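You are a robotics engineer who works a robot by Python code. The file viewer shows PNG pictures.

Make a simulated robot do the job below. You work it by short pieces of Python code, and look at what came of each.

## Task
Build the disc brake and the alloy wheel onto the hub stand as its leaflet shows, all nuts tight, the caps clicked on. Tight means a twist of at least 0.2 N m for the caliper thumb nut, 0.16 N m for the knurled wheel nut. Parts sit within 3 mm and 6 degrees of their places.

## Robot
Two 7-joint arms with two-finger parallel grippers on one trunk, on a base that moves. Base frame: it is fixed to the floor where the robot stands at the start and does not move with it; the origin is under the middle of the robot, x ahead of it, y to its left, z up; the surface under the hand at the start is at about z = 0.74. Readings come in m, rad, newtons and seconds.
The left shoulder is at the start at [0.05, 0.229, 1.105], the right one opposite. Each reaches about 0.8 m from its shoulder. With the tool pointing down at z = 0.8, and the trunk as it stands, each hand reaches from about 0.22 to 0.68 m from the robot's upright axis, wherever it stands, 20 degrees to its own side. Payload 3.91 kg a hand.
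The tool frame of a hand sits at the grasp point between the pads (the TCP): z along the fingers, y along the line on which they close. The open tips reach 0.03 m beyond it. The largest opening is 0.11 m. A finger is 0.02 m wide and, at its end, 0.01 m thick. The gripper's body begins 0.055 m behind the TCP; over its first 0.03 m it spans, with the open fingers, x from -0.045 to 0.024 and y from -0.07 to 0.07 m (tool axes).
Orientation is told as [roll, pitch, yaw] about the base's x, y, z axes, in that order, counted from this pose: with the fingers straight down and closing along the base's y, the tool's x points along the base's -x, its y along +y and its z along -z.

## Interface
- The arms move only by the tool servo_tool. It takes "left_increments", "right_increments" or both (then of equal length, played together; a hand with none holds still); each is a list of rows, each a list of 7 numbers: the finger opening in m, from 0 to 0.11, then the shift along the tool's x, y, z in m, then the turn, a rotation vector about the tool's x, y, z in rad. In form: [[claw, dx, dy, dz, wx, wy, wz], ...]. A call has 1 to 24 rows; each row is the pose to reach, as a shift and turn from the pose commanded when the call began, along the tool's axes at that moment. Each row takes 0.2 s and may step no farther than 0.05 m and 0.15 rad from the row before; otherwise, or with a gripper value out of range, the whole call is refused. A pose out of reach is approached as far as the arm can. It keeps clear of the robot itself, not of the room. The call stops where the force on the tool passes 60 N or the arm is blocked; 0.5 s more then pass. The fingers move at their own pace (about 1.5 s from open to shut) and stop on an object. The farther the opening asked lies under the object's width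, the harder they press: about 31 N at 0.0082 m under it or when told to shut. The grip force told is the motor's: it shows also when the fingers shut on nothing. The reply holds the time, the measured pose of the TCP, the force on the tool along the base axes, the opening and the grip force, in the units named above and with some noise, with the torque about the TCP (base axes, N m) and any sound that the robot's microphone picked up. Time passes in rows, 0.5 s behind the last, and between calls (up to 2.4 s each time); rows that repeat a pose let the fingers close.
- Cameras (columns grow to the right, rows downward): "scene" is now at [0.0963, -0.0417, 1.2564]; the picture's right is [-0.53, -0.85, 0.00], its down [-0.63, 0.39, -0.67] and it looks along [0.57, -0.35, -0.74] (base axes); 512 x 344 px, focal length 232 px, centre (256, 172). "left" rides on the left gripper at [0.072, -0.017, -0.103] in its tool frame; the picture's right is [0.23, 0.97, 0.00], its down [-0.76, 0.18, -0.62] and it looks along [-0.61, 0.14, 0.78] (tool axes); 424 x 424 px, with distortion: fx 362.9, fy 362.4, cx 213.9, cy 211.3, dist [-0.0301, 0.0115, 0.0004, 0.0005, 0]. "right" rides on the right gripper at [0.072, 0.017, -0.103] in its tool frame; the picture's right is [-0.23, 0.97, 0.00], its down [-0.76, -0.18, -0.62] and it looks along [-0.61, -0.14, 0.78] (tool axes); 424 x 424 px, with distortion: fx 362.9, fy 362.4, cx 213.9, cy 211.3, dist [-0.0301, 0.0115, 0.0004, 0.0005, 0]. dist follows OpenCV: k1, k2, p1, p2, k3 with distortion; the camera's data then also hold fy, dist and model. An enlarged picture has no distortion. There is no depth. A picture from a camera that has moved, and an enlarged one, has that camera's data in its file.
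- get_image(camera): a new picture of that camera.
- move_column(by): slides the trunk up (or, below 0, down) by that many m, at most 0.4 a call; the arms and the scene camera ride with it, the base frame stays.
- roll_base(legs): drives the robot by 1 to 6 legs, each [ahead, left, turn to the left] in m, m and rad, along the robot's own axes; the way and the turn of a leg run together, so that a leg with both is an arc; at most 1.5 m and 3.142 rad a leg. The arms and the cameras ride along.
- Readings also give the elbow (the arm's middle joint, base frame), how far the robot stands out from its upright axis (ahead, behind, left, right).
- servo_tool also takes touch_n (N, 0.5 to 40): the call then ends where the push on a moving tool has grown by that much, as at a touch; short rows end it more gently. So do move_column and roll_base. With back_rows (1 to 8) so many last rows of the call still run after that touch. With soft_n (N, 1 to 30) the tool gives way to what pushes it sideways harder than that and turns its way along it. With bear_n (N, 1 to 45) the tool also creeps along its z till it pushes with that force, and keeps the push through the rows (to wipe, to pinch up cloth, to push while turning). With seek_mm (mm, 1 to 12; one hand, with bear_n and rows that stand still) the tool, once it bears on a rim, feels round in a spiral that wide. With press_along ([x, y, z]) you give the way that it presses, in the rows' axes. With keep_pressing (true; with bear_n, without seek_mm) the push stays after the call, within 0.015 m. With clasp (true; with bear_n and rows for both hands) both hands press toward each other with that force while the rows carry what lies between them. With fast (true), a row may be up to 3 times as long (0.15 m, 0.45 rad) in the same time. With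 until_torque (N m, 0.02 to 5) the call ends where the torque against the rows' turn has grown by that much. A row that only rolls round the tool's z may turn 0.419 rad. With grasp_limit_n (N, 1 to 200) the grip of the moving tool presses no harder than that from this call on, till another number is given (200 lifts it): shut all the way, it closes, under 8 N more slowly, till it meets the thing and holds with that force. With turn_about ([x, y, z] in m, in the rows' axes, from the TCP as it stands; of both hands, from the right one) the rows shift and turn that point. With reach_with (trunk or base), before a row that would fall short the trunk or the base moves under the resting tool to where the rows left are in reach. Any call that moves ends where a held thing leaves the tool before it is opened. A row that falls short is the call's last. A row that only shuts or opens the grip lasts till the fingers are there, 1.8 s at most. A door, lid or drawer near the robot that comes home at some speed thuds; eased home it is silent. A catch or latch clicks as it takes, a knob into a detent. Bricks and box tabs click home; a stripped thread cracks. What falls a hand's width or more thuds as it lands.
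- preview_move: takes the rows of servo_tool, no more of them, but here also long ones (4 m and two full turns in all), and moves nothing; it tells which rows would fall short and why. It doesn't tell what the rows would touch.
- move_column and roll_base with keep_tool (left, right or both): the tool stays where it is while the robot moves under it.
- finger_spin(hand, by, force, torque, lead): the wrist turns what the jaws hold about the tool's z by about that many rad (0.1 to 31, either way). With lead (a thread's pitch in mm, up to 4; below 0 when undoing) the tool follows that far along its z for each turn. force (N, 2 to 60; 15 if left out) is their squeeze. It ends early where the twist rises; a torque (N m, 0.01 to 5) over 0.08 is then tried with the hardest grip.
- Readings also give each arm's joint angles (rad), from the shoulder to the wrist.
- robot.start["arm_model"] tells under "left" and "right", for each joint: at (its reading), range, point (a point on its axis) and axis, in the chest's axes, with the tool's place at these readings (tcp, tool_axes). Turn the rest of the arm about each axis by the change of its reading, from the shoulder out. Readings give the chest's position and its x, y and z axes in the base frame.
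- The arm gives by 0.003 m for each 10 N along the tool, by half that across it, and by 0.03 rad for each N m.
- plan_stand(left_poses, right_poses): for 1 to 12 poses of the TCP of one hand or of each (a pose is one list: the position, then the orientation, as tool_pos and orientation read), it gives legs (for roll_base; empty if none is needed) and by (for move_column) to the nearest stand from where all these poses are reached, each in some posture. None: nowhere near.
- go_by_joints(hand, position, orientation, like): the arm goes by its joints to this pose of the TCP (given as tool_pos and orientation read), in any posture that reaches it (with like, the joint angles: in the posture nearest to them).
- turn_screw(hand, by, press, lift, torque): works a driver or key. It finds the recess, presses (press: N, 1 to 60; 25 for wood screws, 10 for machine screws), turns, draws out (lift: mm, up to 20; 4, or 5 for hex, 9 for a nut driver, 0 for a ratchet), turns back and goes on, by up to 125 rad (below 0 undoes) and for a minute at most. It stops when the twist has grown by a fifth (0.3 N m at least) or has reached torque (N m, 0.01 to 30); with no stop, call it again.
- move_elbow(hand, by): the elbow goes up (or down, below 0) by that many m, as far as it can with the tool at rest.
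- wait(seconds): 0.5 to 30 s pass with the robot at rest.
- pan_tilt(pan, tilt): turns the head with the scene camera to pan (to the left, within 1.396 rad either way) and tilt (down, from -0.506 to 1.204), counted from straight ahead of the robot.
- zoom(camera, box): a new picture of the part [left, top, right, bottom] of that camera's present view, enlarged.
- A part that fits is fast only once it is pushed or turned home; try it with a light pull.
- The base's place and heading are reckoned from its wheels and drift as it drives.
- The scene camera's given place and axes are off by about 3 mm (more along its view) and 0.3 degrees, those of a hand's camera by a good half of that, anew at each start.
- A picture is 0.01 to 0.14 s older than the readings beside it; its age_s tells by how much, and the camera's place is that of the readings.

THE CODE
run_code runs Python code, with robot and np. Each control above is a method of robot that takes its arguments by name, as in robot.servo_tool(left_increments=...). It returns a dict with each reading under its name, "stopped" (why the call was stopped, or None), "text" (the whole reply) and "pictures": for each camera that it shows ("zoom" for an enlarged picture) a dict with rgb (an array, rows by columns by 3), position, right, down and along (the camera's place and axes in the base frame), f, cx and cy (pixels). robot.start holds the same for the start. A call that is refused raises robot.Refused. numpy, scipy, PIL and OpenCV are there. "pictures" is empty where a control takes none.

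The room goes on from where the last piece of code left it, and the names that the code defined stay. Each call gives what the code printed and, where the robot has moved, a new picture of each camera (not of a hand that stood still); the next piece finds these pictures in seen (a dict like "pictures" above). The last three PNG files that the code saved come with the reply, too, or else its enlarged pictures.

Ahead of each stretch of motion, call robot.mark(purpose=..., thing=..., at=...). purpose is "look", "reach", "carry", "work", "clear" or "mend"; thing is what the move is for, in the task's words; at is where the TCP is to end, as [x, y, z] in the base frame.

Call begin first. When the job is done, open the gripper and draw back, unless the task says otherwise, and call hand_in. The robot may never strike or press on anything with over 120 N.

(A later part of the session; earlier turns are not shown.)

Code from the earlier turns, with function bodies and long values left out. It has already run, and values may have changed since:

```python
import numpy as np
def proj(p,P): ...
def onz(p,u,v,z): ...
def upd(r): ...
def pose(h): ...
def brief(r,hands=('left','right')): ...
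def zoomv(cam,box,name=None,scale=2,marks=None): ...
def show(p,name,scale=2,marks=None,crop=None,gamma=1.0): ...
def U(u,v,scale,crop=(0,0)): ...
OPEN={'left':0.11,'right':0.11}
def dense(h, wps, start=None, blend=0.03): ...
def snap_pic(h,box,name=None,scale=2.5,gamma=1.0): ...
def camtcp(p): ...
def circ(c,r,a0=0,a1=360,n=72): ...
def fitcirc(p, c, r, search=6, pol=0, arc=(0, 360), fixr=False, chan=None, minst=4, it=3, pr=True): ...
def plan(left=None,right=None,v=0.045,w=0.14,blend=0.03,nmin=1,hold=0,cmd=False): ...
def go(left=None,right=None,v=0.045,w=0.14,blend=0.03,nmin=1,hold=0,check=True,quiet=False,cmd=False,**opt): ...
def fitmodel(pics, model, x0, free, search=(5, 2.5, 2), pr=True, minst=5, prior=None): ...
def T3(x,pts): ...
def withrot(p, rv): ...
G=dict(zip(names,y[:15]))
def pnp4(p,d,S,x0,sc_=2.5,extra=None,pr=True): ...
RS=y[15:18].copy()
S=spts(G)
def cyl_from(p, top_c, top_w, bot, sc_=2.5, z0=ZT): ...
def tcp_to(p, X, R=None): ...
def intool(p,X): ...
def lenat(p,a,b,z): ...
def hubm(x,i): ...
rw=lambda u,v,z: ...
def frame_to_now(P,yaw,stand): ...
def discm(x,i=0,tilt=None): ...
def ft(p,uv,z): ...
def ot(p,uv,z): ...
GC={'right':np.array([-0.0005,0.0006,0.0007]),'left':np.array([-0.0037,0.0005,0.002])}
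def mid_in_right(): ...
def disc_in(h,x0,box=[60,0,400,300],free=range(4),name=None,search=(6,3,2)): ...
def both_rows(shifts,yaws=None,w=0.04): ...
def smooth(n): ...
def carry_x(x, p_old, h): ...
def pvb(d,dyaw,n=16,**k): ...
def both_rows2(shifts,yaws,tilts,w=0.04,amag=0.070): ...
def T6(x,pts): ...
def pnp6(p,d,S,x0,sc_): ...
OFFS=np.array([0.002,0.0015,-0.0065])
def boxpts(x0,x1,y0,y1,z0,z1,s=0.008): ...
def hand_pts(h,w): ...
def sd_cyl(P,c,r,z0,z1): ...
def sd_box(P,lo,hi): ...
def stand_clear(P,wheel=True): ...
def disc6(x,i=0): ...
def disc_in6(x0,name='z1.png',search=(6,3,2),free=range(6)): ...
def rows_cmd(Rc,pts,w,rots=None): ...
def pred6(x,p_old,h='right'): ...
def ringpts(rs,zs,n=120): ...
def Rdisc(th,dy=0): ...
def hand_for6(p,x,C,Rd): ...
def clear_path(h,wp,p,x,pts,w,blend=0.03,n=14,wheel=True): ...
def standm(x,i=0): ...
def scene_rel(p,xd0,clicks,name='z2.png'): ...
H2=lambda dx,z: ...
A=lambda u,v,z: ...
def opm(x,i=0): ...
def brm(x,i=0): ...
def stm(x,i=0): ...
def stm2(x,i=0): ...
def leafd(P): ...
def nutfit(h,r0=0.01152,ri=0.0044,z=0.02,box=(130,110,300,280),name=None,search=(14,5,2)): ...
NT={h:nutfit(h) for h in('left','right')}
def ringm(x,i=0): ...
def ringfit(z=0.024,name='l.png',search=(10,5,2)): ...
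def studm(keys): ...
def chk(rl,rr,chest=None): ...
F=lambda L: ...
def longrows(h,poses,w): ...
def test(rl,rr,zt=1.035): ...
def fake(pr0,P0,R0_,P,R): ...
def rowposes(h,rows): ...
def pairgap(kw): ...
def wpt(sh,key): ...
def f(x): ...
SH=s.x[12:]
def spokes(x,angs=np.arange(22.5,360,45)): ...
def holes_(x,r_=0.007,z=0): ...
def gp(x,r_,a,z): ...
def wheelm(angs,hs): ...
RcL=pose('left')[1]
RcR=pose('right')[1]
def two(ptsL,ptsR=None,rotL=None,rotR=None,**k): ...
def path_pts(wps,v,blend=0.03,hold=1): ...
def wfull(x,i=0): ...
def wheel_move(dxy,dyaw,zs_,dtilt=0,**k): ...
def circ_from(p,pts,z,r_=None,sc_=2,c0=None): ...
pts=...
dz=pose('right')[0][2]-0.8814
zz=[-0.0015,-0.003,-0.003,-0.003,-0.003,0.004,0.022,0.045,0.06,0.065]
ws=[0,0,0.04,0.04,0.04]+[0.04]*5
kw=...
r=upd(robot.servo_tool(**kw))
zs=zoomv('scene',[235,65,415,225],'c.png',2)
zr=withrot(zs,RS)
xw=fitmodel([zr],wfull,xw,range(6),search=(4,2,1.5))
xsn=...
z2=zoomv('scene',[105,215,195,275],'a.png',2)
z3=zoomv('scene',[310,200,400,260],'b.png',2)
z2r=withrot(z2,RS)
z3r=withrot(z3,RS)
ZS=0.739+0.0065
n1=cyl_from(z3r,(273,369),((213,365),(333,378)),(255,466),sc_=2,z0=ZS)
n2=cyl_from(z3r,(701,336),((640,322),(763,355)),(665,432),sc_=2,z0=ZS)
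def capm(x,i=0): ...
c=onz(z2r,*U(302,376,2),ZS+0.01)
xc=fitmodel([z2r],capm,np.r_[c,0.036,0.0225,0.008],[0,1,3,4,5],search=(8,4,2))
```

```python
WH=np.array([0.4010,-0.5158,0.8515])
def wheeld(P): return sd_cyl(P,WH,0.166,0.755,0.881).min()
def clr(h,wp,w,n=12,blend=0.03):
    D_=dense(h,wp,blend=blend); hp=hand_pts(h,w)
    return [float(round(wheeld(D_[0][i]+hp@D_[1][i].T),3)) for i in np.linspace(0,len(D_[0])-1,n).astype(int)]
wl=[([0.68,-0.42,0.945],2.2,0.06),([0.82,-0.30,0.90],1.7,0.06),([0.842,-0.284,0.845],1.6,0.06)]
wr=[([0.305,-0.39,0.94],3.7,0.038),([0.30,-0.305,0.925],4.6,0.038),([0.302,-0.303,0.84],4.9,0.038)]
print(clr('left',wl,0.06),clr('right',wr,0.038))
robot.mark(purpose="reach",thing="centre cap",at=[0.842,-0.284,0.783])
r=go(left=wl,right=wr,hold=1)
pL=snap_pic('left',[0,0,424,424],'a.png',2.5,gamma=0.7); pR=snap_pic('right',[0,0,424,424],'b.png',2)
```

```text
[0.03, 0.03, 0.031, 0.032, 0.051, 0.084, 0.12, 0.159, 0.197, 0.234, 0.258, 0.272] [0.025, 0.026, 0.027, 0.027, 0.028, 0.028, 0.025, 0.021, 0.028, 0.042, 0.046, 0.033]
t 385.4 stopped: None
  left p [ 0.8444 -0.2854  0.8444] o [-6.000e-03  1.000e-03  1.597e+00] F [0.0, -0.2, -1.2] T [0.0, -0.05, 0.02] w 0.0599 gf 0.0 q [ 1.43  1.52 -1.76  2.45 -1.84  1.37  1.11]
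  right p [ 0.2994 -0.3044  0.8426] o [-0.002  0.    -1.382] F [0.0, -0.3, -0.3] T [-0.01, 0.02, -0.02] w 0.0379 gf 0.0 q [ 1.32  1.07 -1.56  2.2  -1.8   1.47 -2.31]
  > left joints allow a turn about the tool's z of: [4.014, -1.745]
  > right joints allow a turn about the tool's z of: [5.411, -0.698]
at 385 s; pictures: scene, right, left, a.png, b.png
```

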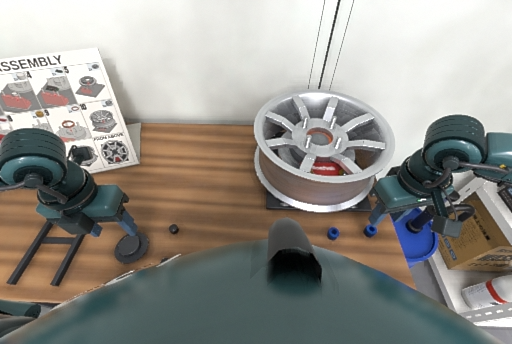

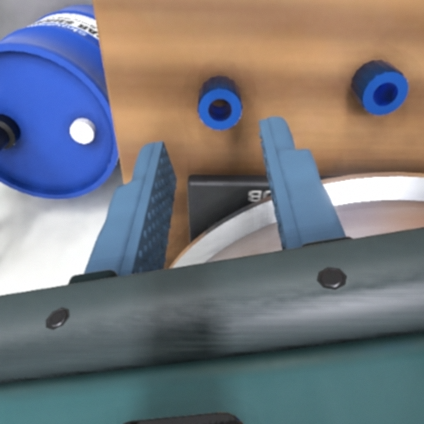

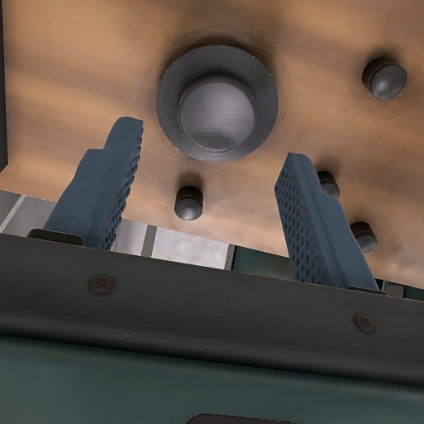

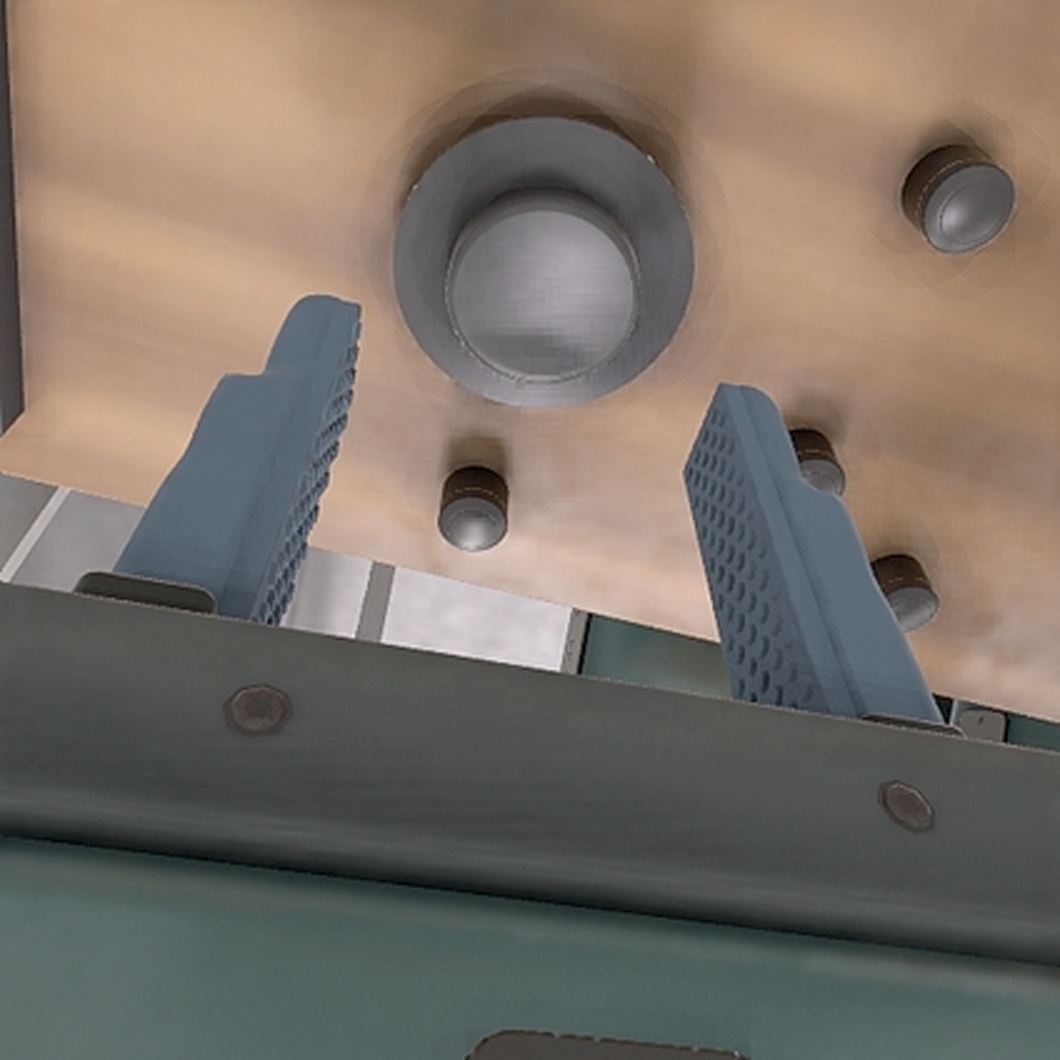

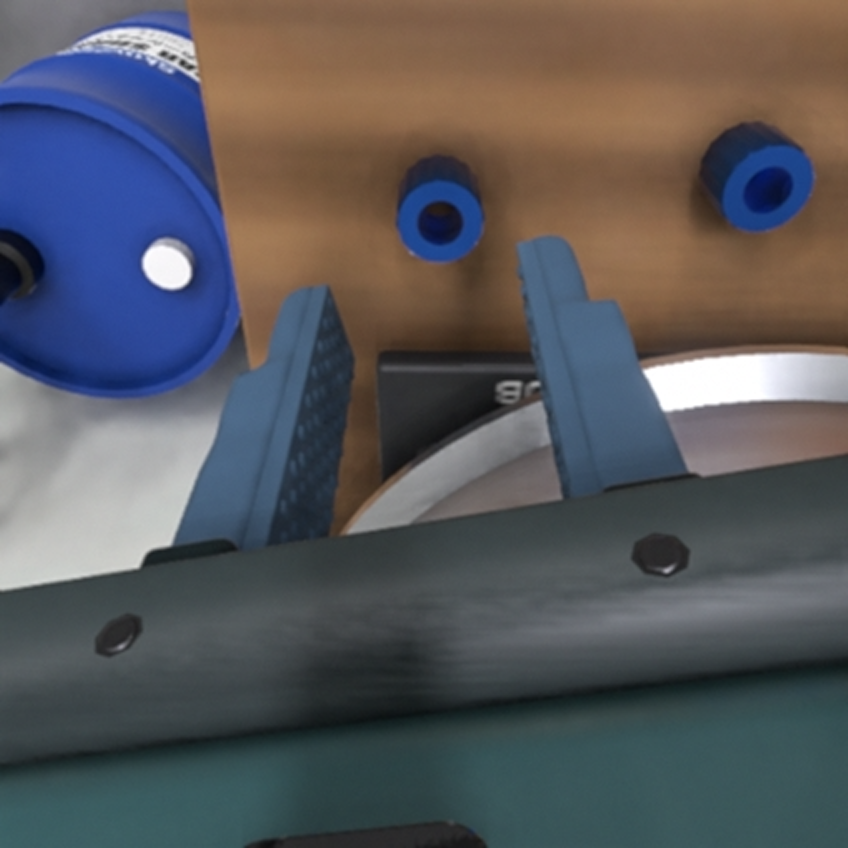

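```python
pLz=snap_pic('left',[140,25,295,180]); pRz=snap_pic('right',[170,55,270,155])
zc=withrot(zoomv('scene',[105,215,195,275]),RS)
offL=-pLz['R']@GC['left']*[1,1,0]
def capm2(x,i=0):
    c=np.array(x[:3])+(-offL if i==0 else -OFFS); return [(circ(c,x[3],n=72),True,0),(circ(c+[0,0,x[5]],x[4],n=60),True,0)]
c=onz(pLz,*U(530,530,2.5),0.749); c=onz(pL,*U(543,262,2.5),0.749)
xc=fitmodel([pLz],capm2,np.r_[c+offL,0.0352,0.0218,0.012],[0,1,3,4,5],search=(8,4,2))
xc2=fitmodel([pLz,z2r],capm2,xc,range(6),search=(6,3,2))
show(pLz,'a.png',2.5,marks=[m[0] for m in capm2(xc)]+[circ(xc[:3]-offL,xc[4])],gamma=0.6)
c=onz(pR,*U(440,221,2),0.7595); cn_,rn=fitcirc(pRz,c,0.0116,search=8); ci,ri=fitcirc(pRz,cn_,0.0064,search=6)
show(pRz,'b.png',2,marks=[circ(cn_,rn),circ(ci,ri),circ(cn_-[0,0,0.02],rn),circ(ci-[0,0,0.02],ri)],gamma=0.6)
```

```text
fit n 76 mad px 0.47 [ 0.8438 -0.2855  0.749   0.0345  0.0207  0.0189]
fit n 108 mad px 0.46 [ 0.8438 -0.2856  0.7492  0.0345  0.0207  0.0188]
circle [ 0.3035 -0.3059  0.7595] d 0.0229 n 72 mad 0.02mm
circle [ 0.3035 -0.306   0.7595] d 0.0126 n 72 mad 0.02mm
at 385 s; pictures: a.png, b.png
```

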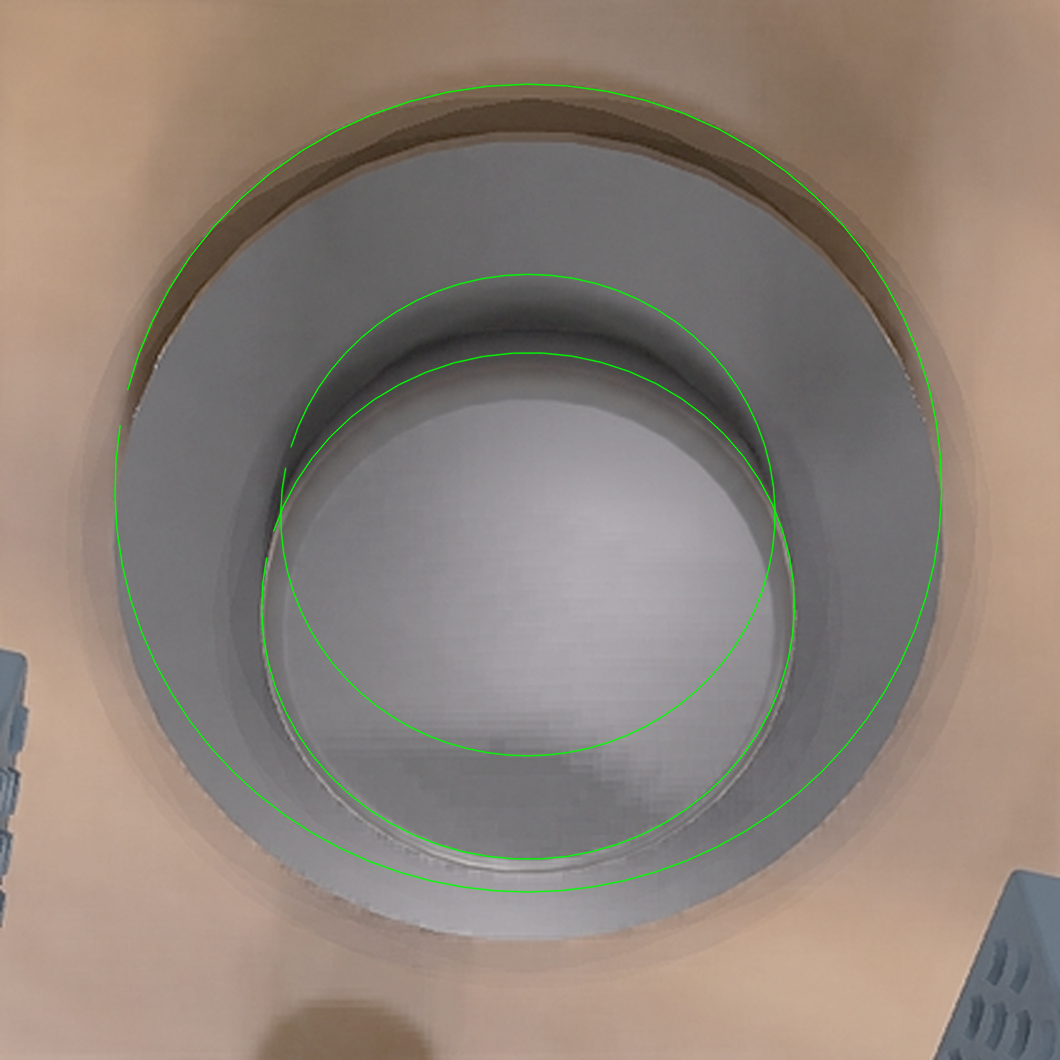

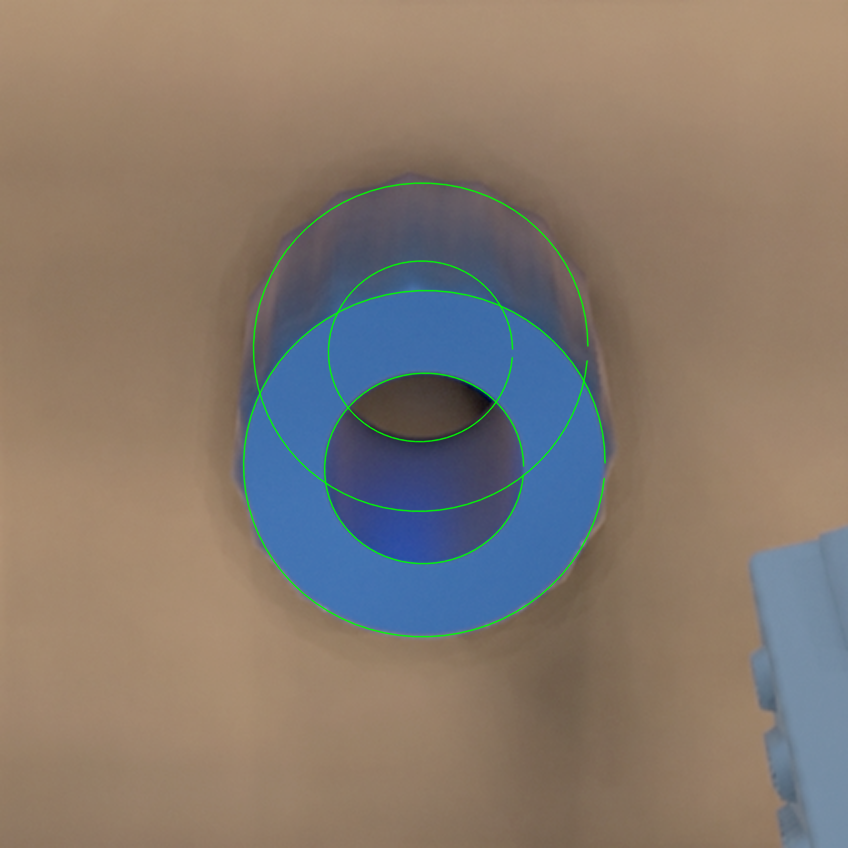

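```python
for zf in (0.746,0.749,0.752):
    a_,b_=onz(pLz,*U(530,141,2.5),zf),onz(pLz,*U(530,940,2.5),zf); c=(a_+b_)/2
    xs_=fitmodel([z2r],capm,np.r_[xc[0]-0.006,xc[1]+0.003,zf+0.0065,0.0352,0.0218,0.012],[0,1,3,4,5],search=(8,4,2),pr=False)
    print(zf,'left',(c+offL).round(4),'R %.4f'%(np.linalg.norm(a_-b_)/2),'knob base R %.4f'%np.linalg.norm(onz(pLz,*U(530,330,2.5),zf)-c),'scene',(xs_[:3]+OFFS).round(4),xs_[3:].round(4))
zf=0.749; c=(onz(pLz,*U(530,141,2.5),zf)+onz(pLz,*U(530,940,2.5),zf))/2
for h_ in (0.008,0.010,0.012,0.014):
    k=(onz(pLz,*U(530,399,2.5),zf+h_)+onz(pLz,*U(530,858,2.5),zf+h_))/2; print(h_,(k-c).round(4))
xc=fitmodel([pLz],lambda x,i:capm2(x,i)[:1],np.r_[c+offL,0.0347,0.0218,0.012],[0,1,3],search=(3,2))
show(pLz,'a.png',2.5,marks=[m[0] for m in capm2(xc)]+[circ(xc[:3]-offL,xc[4]),circ(xc[:3]-offL-[0,0,0.01],0.033)],gamma=0.6)
```

```text
0.746 left [ 0.842  -0.2799  0.746 ] R 0.0356 knob base R 0.0213 scene [ 0.8408 -0.2818  0.746 ] [0.0354 0.0219 0.0122]
0.749 left [ 0.8424 -0.2811  0.749 ] R 0.0351 knob base R 0.0210 scene [ 0.8392 -0.2806  0.749 ] [0.0352 0.0218 0.0121]
0.752 left [ 0.8427 -0.2823  0.752 ] R 0.0345 knob base R 0.0207 scene [ 0.8375 -0.2795  0.752 ] [0.035  0.0217 0.012 ]
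0.008 [-0.0005  0.0018  0.008 ]
0.01 [-0.0002  0.001   0.01  ]
0.012 [-0.      0.0001  0.012 ]
0.014 [ 0.0002 -0.0008  0.014 ]
fit n 68 mad px 0.17 [ 0.8426 -0.2811  0.749   0.0351  0.0218  0.012 ]
at 385 s; pictures: a.png
```

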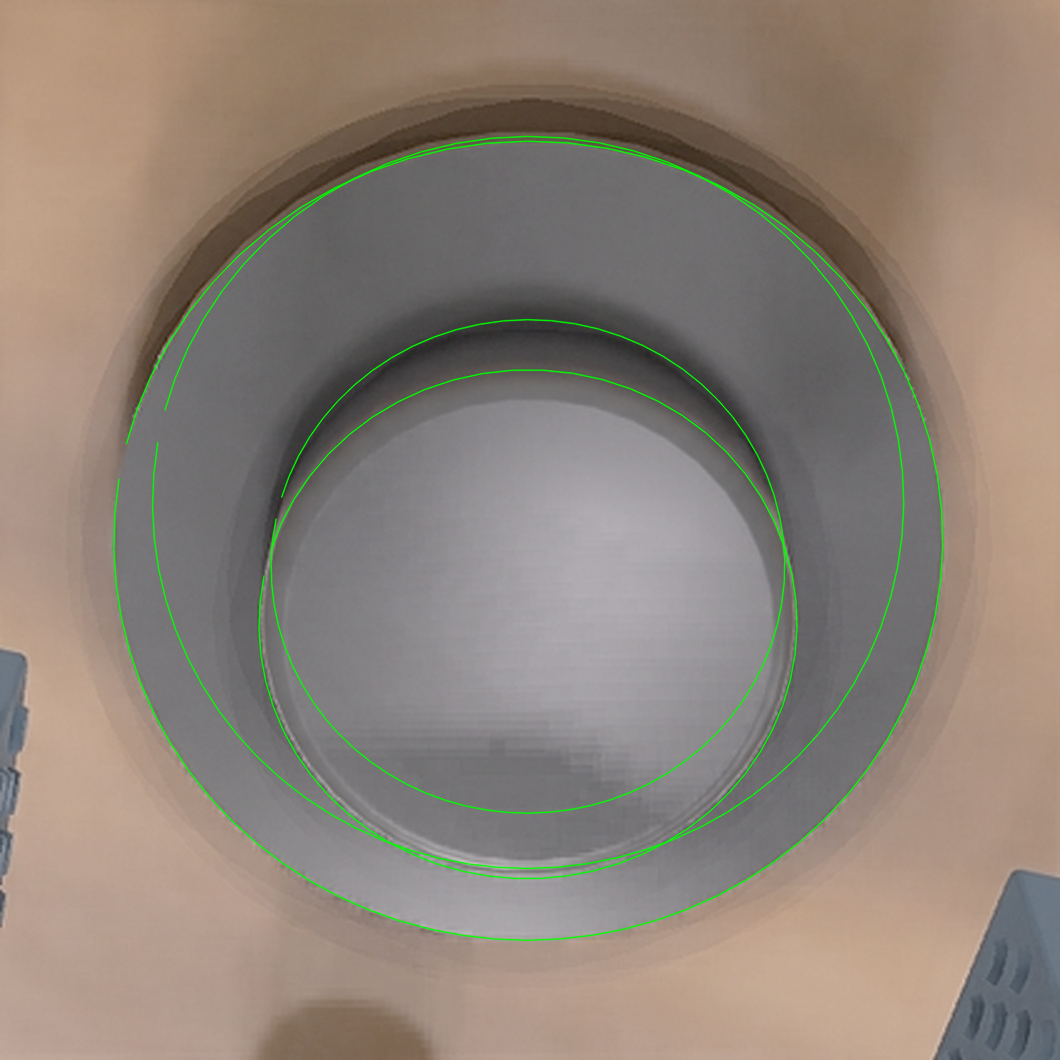

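```python
capc=xc[:3]-offL
TL=tcp_to(pLz,np.r_[capc[:2],0.7805]); TR=tcp_to(pRz,np.r_[cn_[:2],0.7815]); print(TL,TR,wheeld(TR+hand_pts('right',0.038)@pose('right')[1].T))
r=go(left=[(TL+[0,0,0.03],None,0.056),(TL,None,0.056)],right=[(TR+[0,0,0.03],None,0.036),(TR,None,0.036)],v=0.014,blend=0.015,hold=1)
def capfit(z=0.031,name='l.png',search=(10,5,2),h='left'):
    pz=snap_pic(h,[100,50,330,280]); c=camtcp(pz)+pz['R']@(GC[h]+[0,0,z])
    th=np.degrees(np.arctan2(*(np.array(pz['position'])-c)[[1,0]]))
    md=lambda x,i=0:[(circ(x[:3],0.0352,th-65,th+65,n=40),False,0),(circ(x[:3],0.0352,th+130,th+230,n=30),False,0),(circ(x[:3]+[0,0,0.012],0.0197,n=50),True,0)]
    x=fitmodel([pz],md,c,[0,1,2],search=search); o=intool(pz,x); print('flange top from GC',(o-GC[h]).round(4))
    show(pz,name,2.5,marks=[m[0] for m in md(x)],gamma=0.6); return o
o=capfit()
o=nutfit('right',r0=0.01147,ri=0.0063,z=0.022)
```

```text
[ 0.84164632 -0.27992095  0.78117876] [ 0.30207681 -0.3080028   0.78316699] 0.015138431775251898
t 387.1 stopped: None
  left p [ 0.8401 -0.279   0.7805] o [-6.000e-03  1.000e-03  1.595e+00] F [0.1, -0.8, -0.1] T [0.01, 0.0, 0.02] w 0.0555 gf 0.1 q [ 1.27  1.44 -1.86  2.38 -2.05  1.22  1.18]
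  right p [ 0.3035 -0.3055  0.7805] o [-0.002  0.    -1.384] F [0.3, 0.5, -0.5] T [0.0, -0.02, -0.02] w 0.0358 gf 0.0 q [ 1.2   1.02 -1.63  2.12 -1.94  1.36 -2.3 ]
  > left joints allow a turn about the tool's z of: [4.189, -1.745]
  > right joints allow a turn about the tool's z of: [5.411, -0.698]
fit n 86 mad px 0.46 [ 0.8416 -0.2787  0.7492]
flange top from GC [ 0.002  -0.001   0.0312]
fit n 142 mad px 0.19 [ 0.3033 -0.3066  0.7585]
right nut top from GC [-0.0008 -0.0024  0.02  ]
at 387 s; pictures: scene, right, left, l.png, r.png
```

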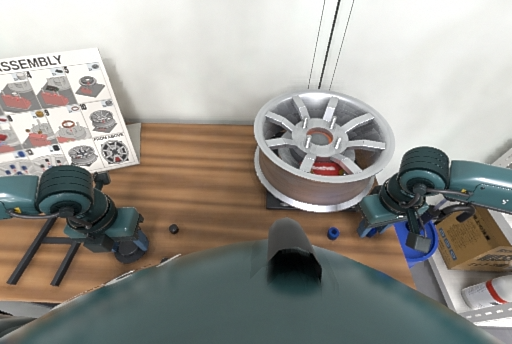

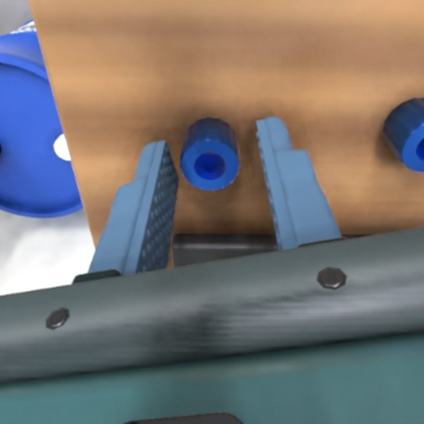

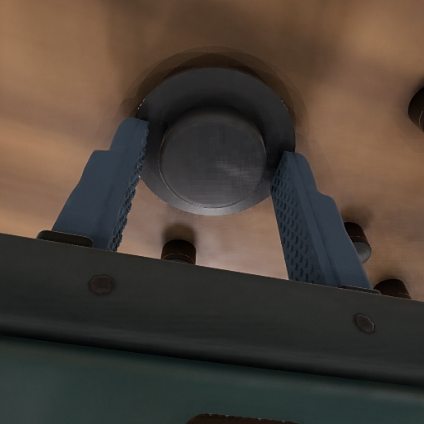

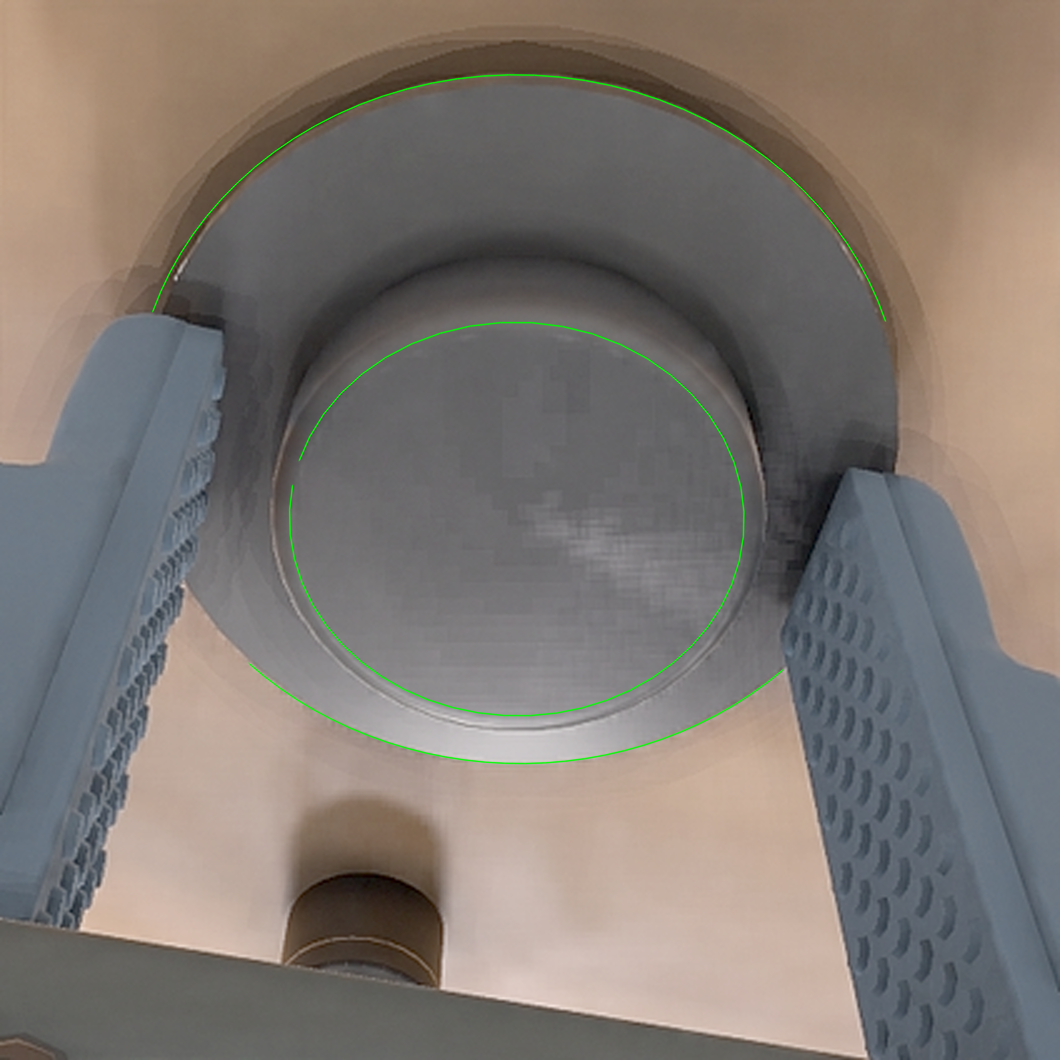

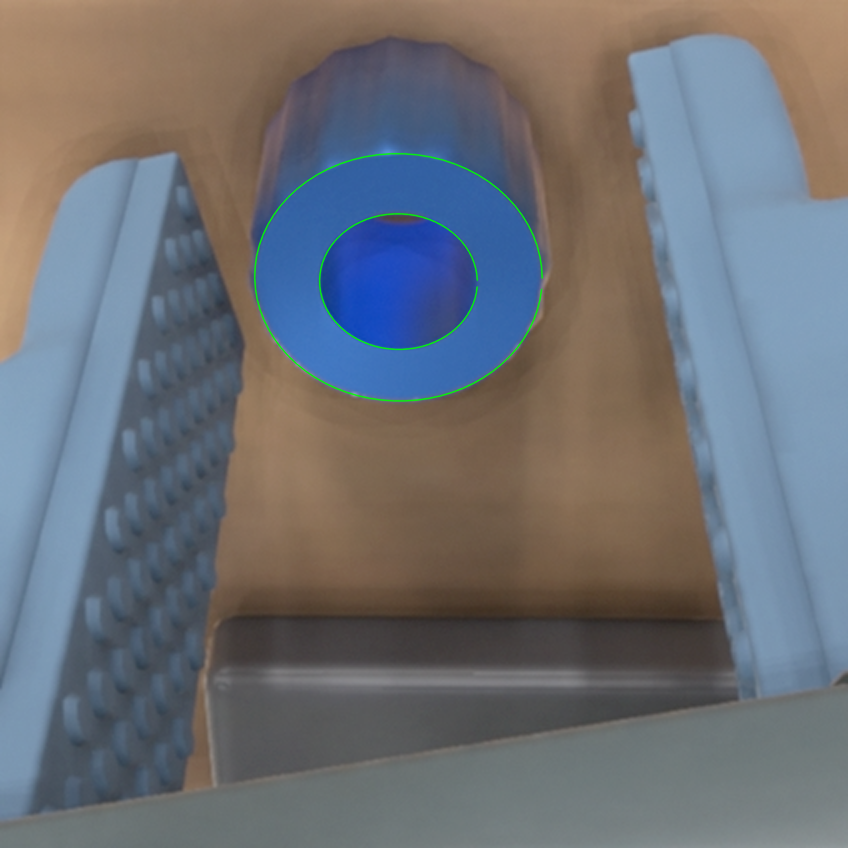

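```python
rl=[[0.056,0.0015,-0.001,0,0,0,0]]+[[0.033,0.0015,-0.001,0,0,0,0]]*4
rr=[[0.036,-0.0005,-0.002,-0.0015,0,0,0]]+[[0.015,-0.0005,-0.002,-0.0015,0,0,0]]*4
r=upd(robot.servo_tool(left_increments=rl,right_increments=rr)); OPEN['left']=0.033; OPEN['right']=0.015; brief(r)
CP=capfit()
NT['right']=nutfit('right',r0=0.01147,ri=0.0063,z=0.022)
```

```text
t 388.4 stopped: None
  left p [ 0.8428 -0.2799  0.7809] o [-6.000e-03  1.000e-03  1.597e+00] F [-0.9, 0.0, -0.2] T [-0.05, -0.03, 0.0] w 0.0426 gf 29.7 q [ 1.27  1.44 -1.86  2.38 -2.04  1.22  1.17]
  right p [ 0.3028 -0.3066  0.7824] o [-0.002  0.    -1.384] F [-0.9, 0.6, 1.5] T [-0.04, 0.01, -0.01] w 0.0233 gf 26.2 q [ 1.2   1.02 -1.62  2.12 -1.94  1.36 -2.31]
  > left joints allow a turn about the tool's z of: [4.189, -1.745]
  > right joints allow a turn about the tool's z of: [5.411, -0.698]
fit n 85 mad px 0.53 [ 0.8424 -0.277   0.7497]
flange top from GC [ 0.001  -0.0003  0.0312]
fit n 139 mad px 0.24 [ 0.3036 -0.3069  0.759 ]
right nut top from GC [-0.0002 -0.      0.0219]
at 388 s; pictures: scene, right, left, l.png, r.png
```

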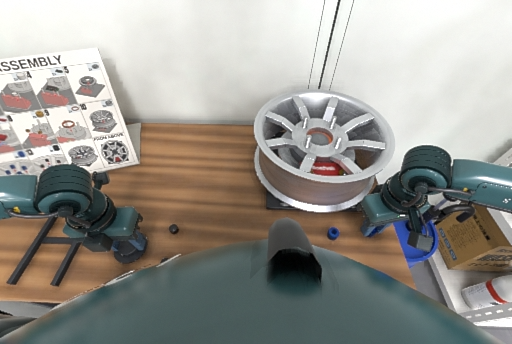

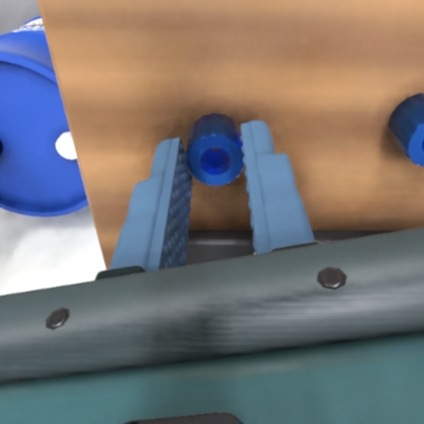

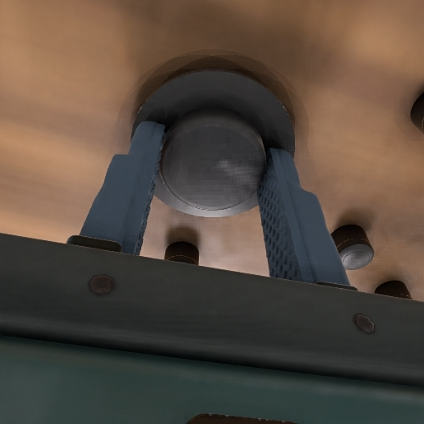

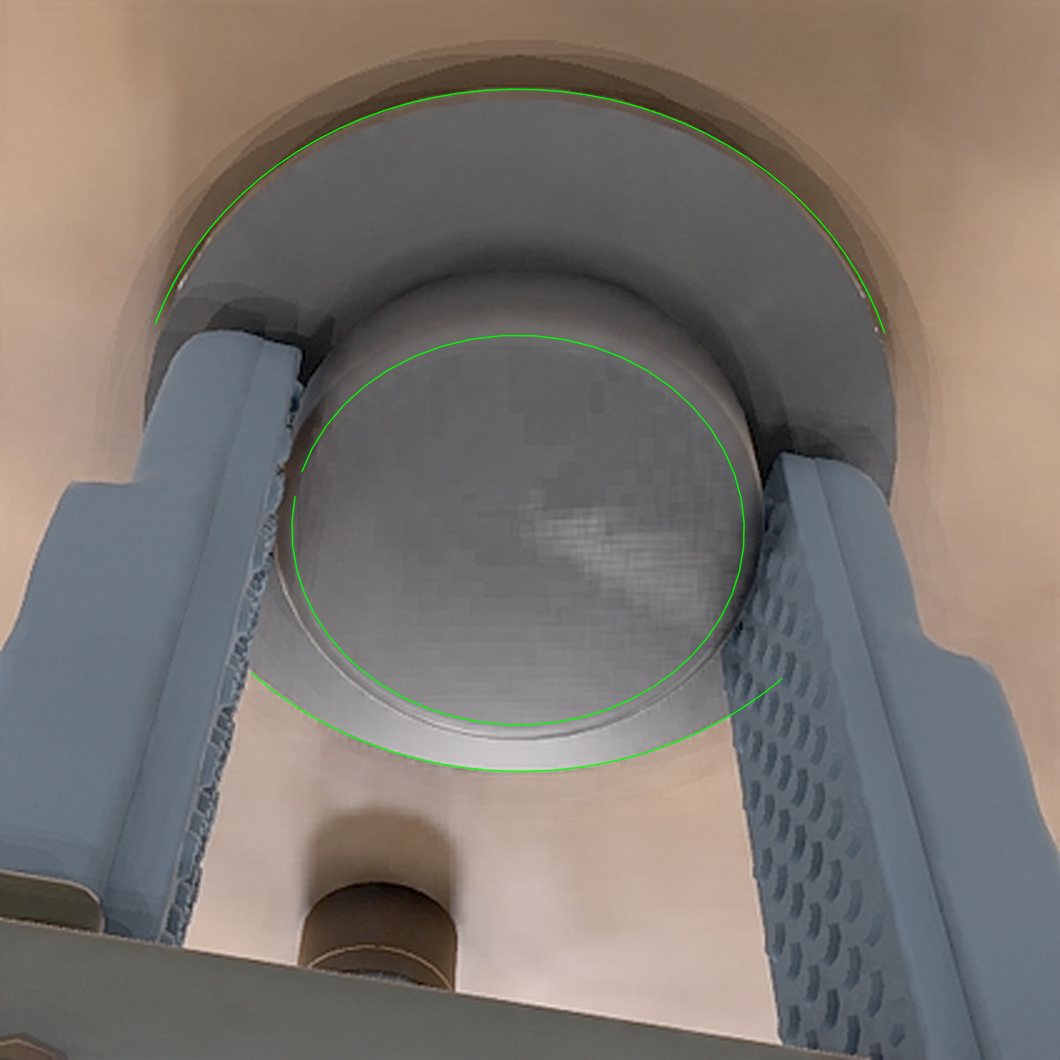

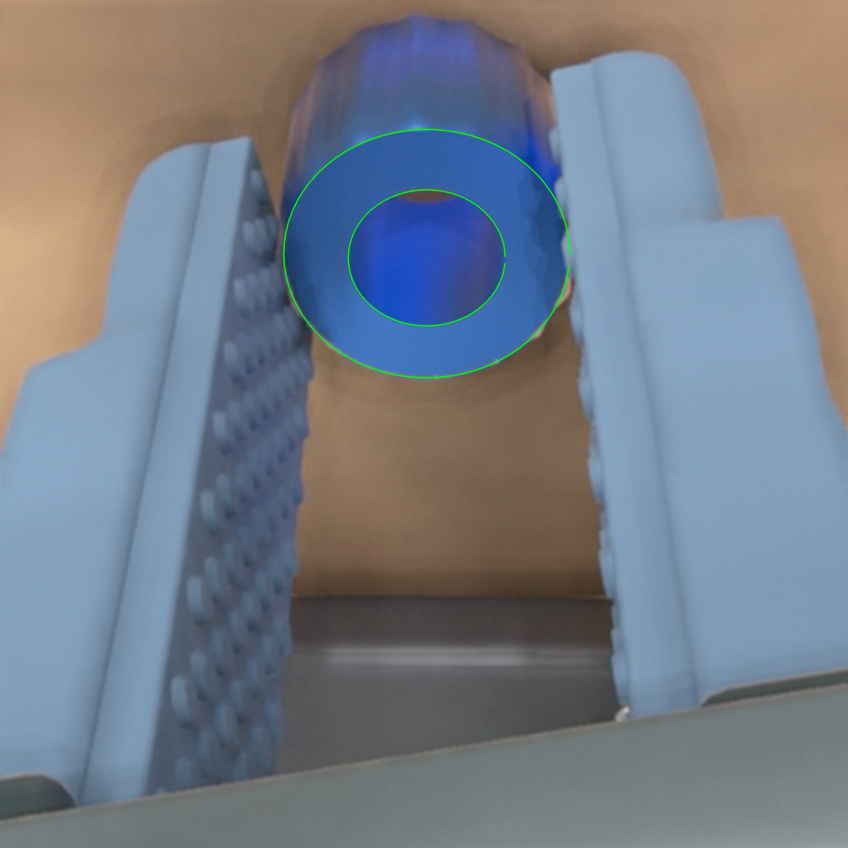

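```python
PL,_=pose('left'); PR,_=pose('right')
wl=[(PL+[-0.005,-0.003,0.07],1.597,None),([0.70,-0.36,0.945],1.56,None),([0.43,-0.50,0.95],1.515,None),([0.4012,-0.5155,0.945],1.515,None),([0.4012,-0.5155,0.915],1.515,None)]
wr=[(PR+[-0.002,0.006,0.12],-1.384,None),([0.27,-0.315,0.945],-1.384,None)]
kw=plan(left=wl,right=wr,hold=1,blend=0.02); print(pairgap(kw)[0])
robot.mark(purpose="carry",thing="centre cap",at=[0.4012,-0.5155,0.886])
r=go(left=wl,right=wr,hold=1,blend=0.02)
CP=capfit()
pL=snap_pic('left',[0,0,424,424],'a.png',2.5)
zs=zoomv('scene',[290,100,360,165],'b.png',2)
```

```text
[0.399 0.396 0.367 0.336 0.307 0.276 0.24  0.206 0.177 0.15  0.129 0.113
 0.103 0.101 0.105 0.105]
t 391.9 stopped: None
  left p [ 0.401  -0.5175  0.9204] o [0.    0.    1.519] F [-0.3, 1.0, -0.2] T [0.02, 0.01, -0.01] w 0.0426 gf 30.4 q [ 1.58 -0.35 -1.61  0.47 -1.53  1.56  0.89]
  right p [ 0.2695 -0.3158  0.9469] o [-0.002  0.    -1.384] F [-0.4, -0.1, 0.7] T [0.0, -0.04, 0.01] w 0.0233 gf 27.2 q [ 1.51  1.14 -1.4   2.17 -1.53  1.68 -2.42]
  > left joints allow a turn about the tool's z of: [3.84, -2.094]
  > right joints allow a turn about the tool's z of: [5.411, -0.524]
fit n 62 mad px 0.32 [ 0.4021 -0.5154  0.8881]
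flange top from GC [ 0.0008 -0.0007  0.0315]
at 392 s; pictures: scene, right, left, l.png, a.png, b.png
```

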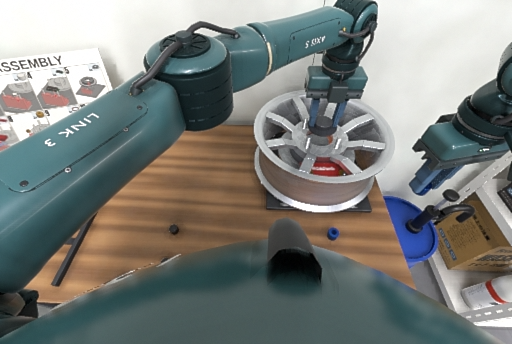

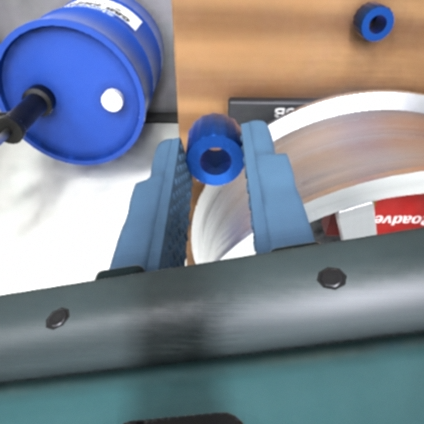

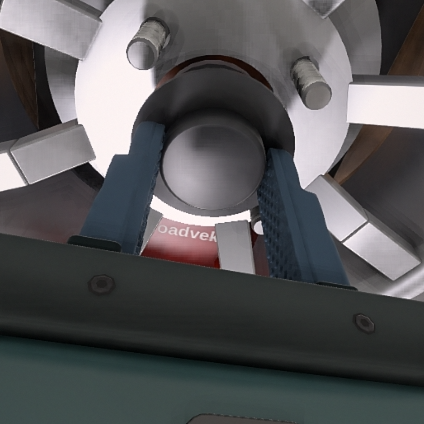

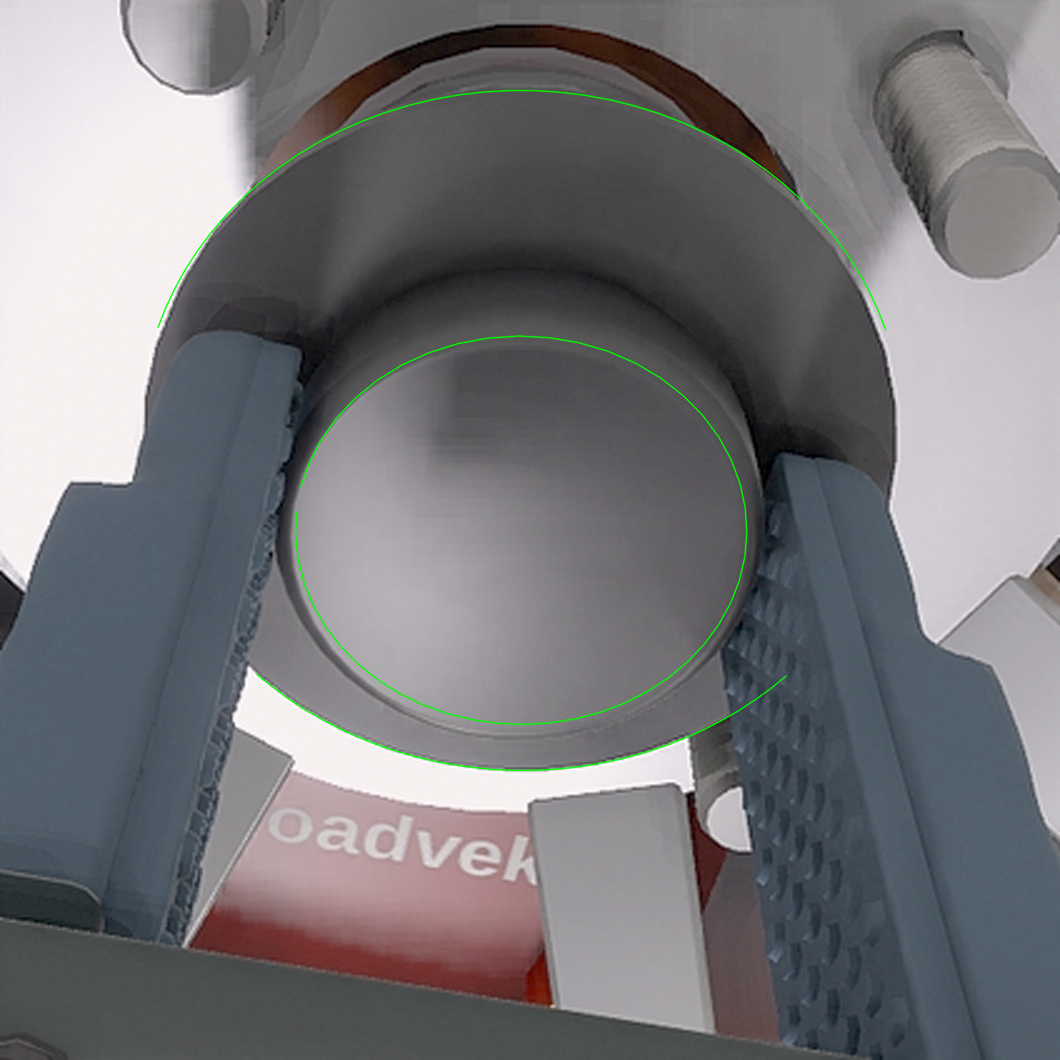

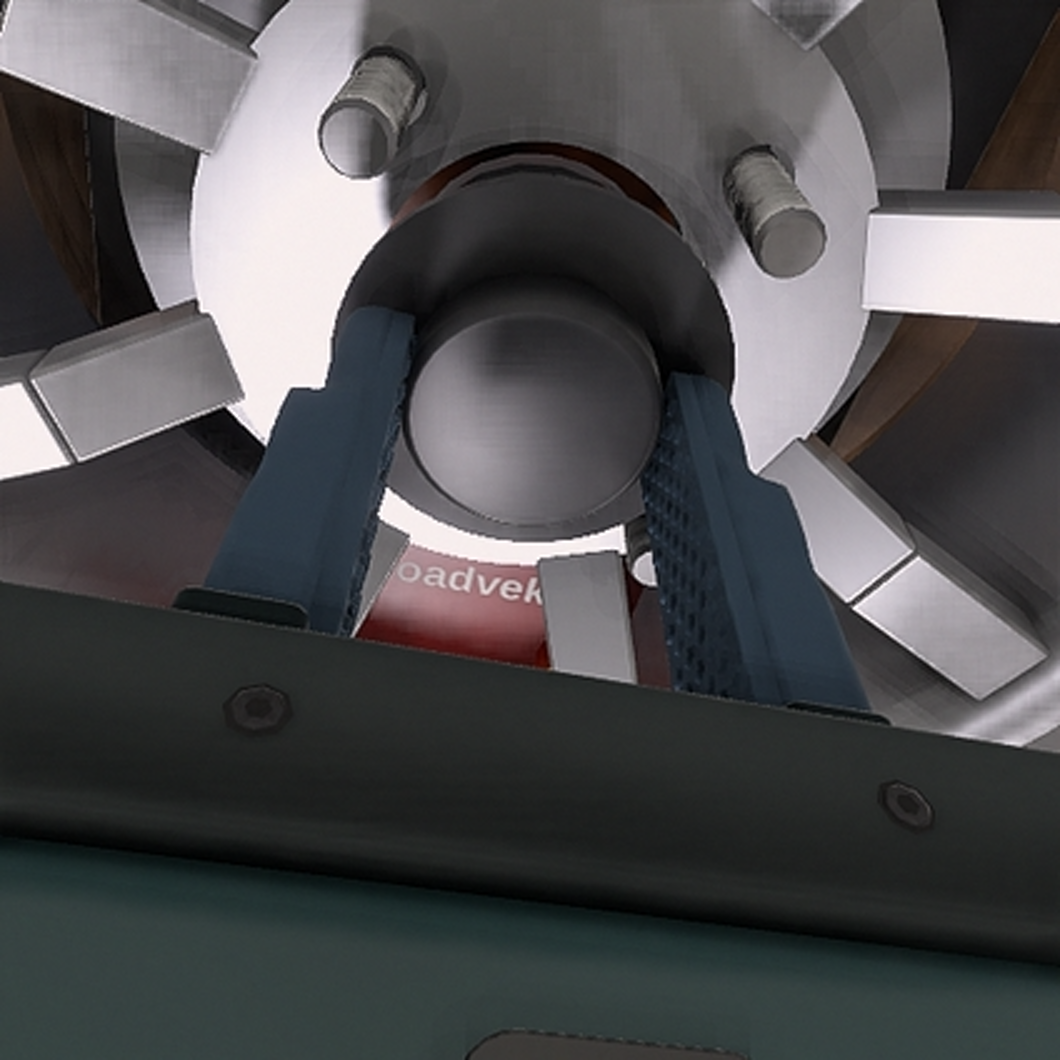

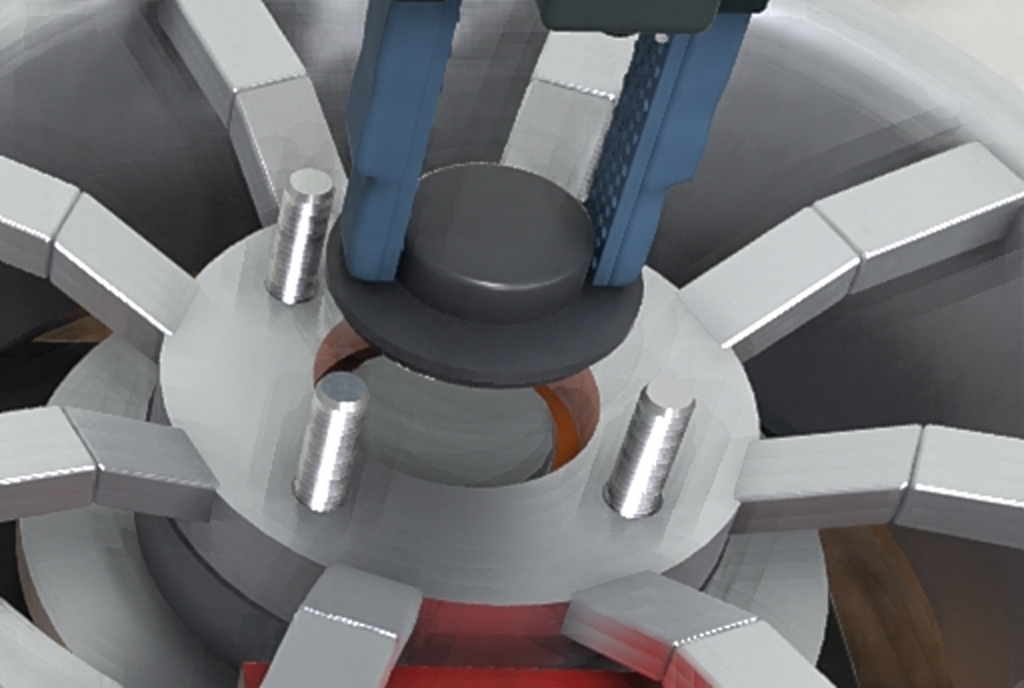

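```python
def hubm(arcs):
    return lambda x,i=0:[(circ(x[:3],r_,a,b,n=30),False,0) for r_,a,b in arcs]
cw={('r',22.5,-1):(207,314),('r',22.5,1):(245,398),('k',22.5,-1):(30,379),('k',22.5,1):(76,461),('r',157.5,1):(801,439),('k',157.5,1):(914,552),('k',157.5,-1):(851,602),('r',202.5,-1):(865,310),('r',202.5,1):(868,212),('r',112.5,-1):(538,560),('r',112.5,1):(620,551),('r',-22.5,1):(210,153),('r',-22.5,-1):(257,57)}
xh=pnp4(pL,cw,{k:wpt(SH,k) for k in cw},np.r_[WH,-0.055])
arcs=[(0.07,-13,11),(0.07,-60,-35),(0.07,166,190),(0.07,212,236),(0.07,78,98),(0.0333,222,322)]
xh2=fitmodel([pL],hubm(arcs),xh[:3],[0,1,2],search=(3,2,1.5))
cap=camtcp(pL)+pL['R']@CP; print(xh[:3]-cap,xh2-cap)
show(pL,'a.png',2.5,marks=[m[0] for m in hubm(arcs)(xh2)])
zr=withrot(zs,RS); md=lambda x,i=0:[(circ(x[:3],0.0352,-10,190,n=50),False,0),(circ(x[:3]+[0,0,0.012],0.0205,215,325,n=20),False,0)]
xcs=fitmodel([zr],md,cap-OFFS+[0,-0.002,0],[0,1],search=(8,4,2)); xbs=fitmodel([zr],hubm([(0.07,-20,200),(0.0333,0,180)]),xw[:3],[0,1,2],search=(5,3,2)); print('scene',xbs-xcs)
show(zr,'b.png',2,marks=[m[0] for m in md(xcs)]+[circ(xbs,0.0333)])
```

```text
[ 0.4012 -0.5116  0.8504 -0.0544] rms 0.63
fit n 156 mad px 0.22 [ 0.4015 -0.5121  0.8506]
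[-0.00092352  0.00379891 -0.03773317] [-0.00064206  0.00326694 -0.03752917]
fit n 45 mad px 0.26 [ 0.3993 -0.5154  0.8946]
fit n 46 mad px 0.20 [ 0.3975 -0.5161  0.8573]
scene [-0.00182383 -0.00071401 -0.03730532]
at 392 s; pictures: a.png, b.png
```

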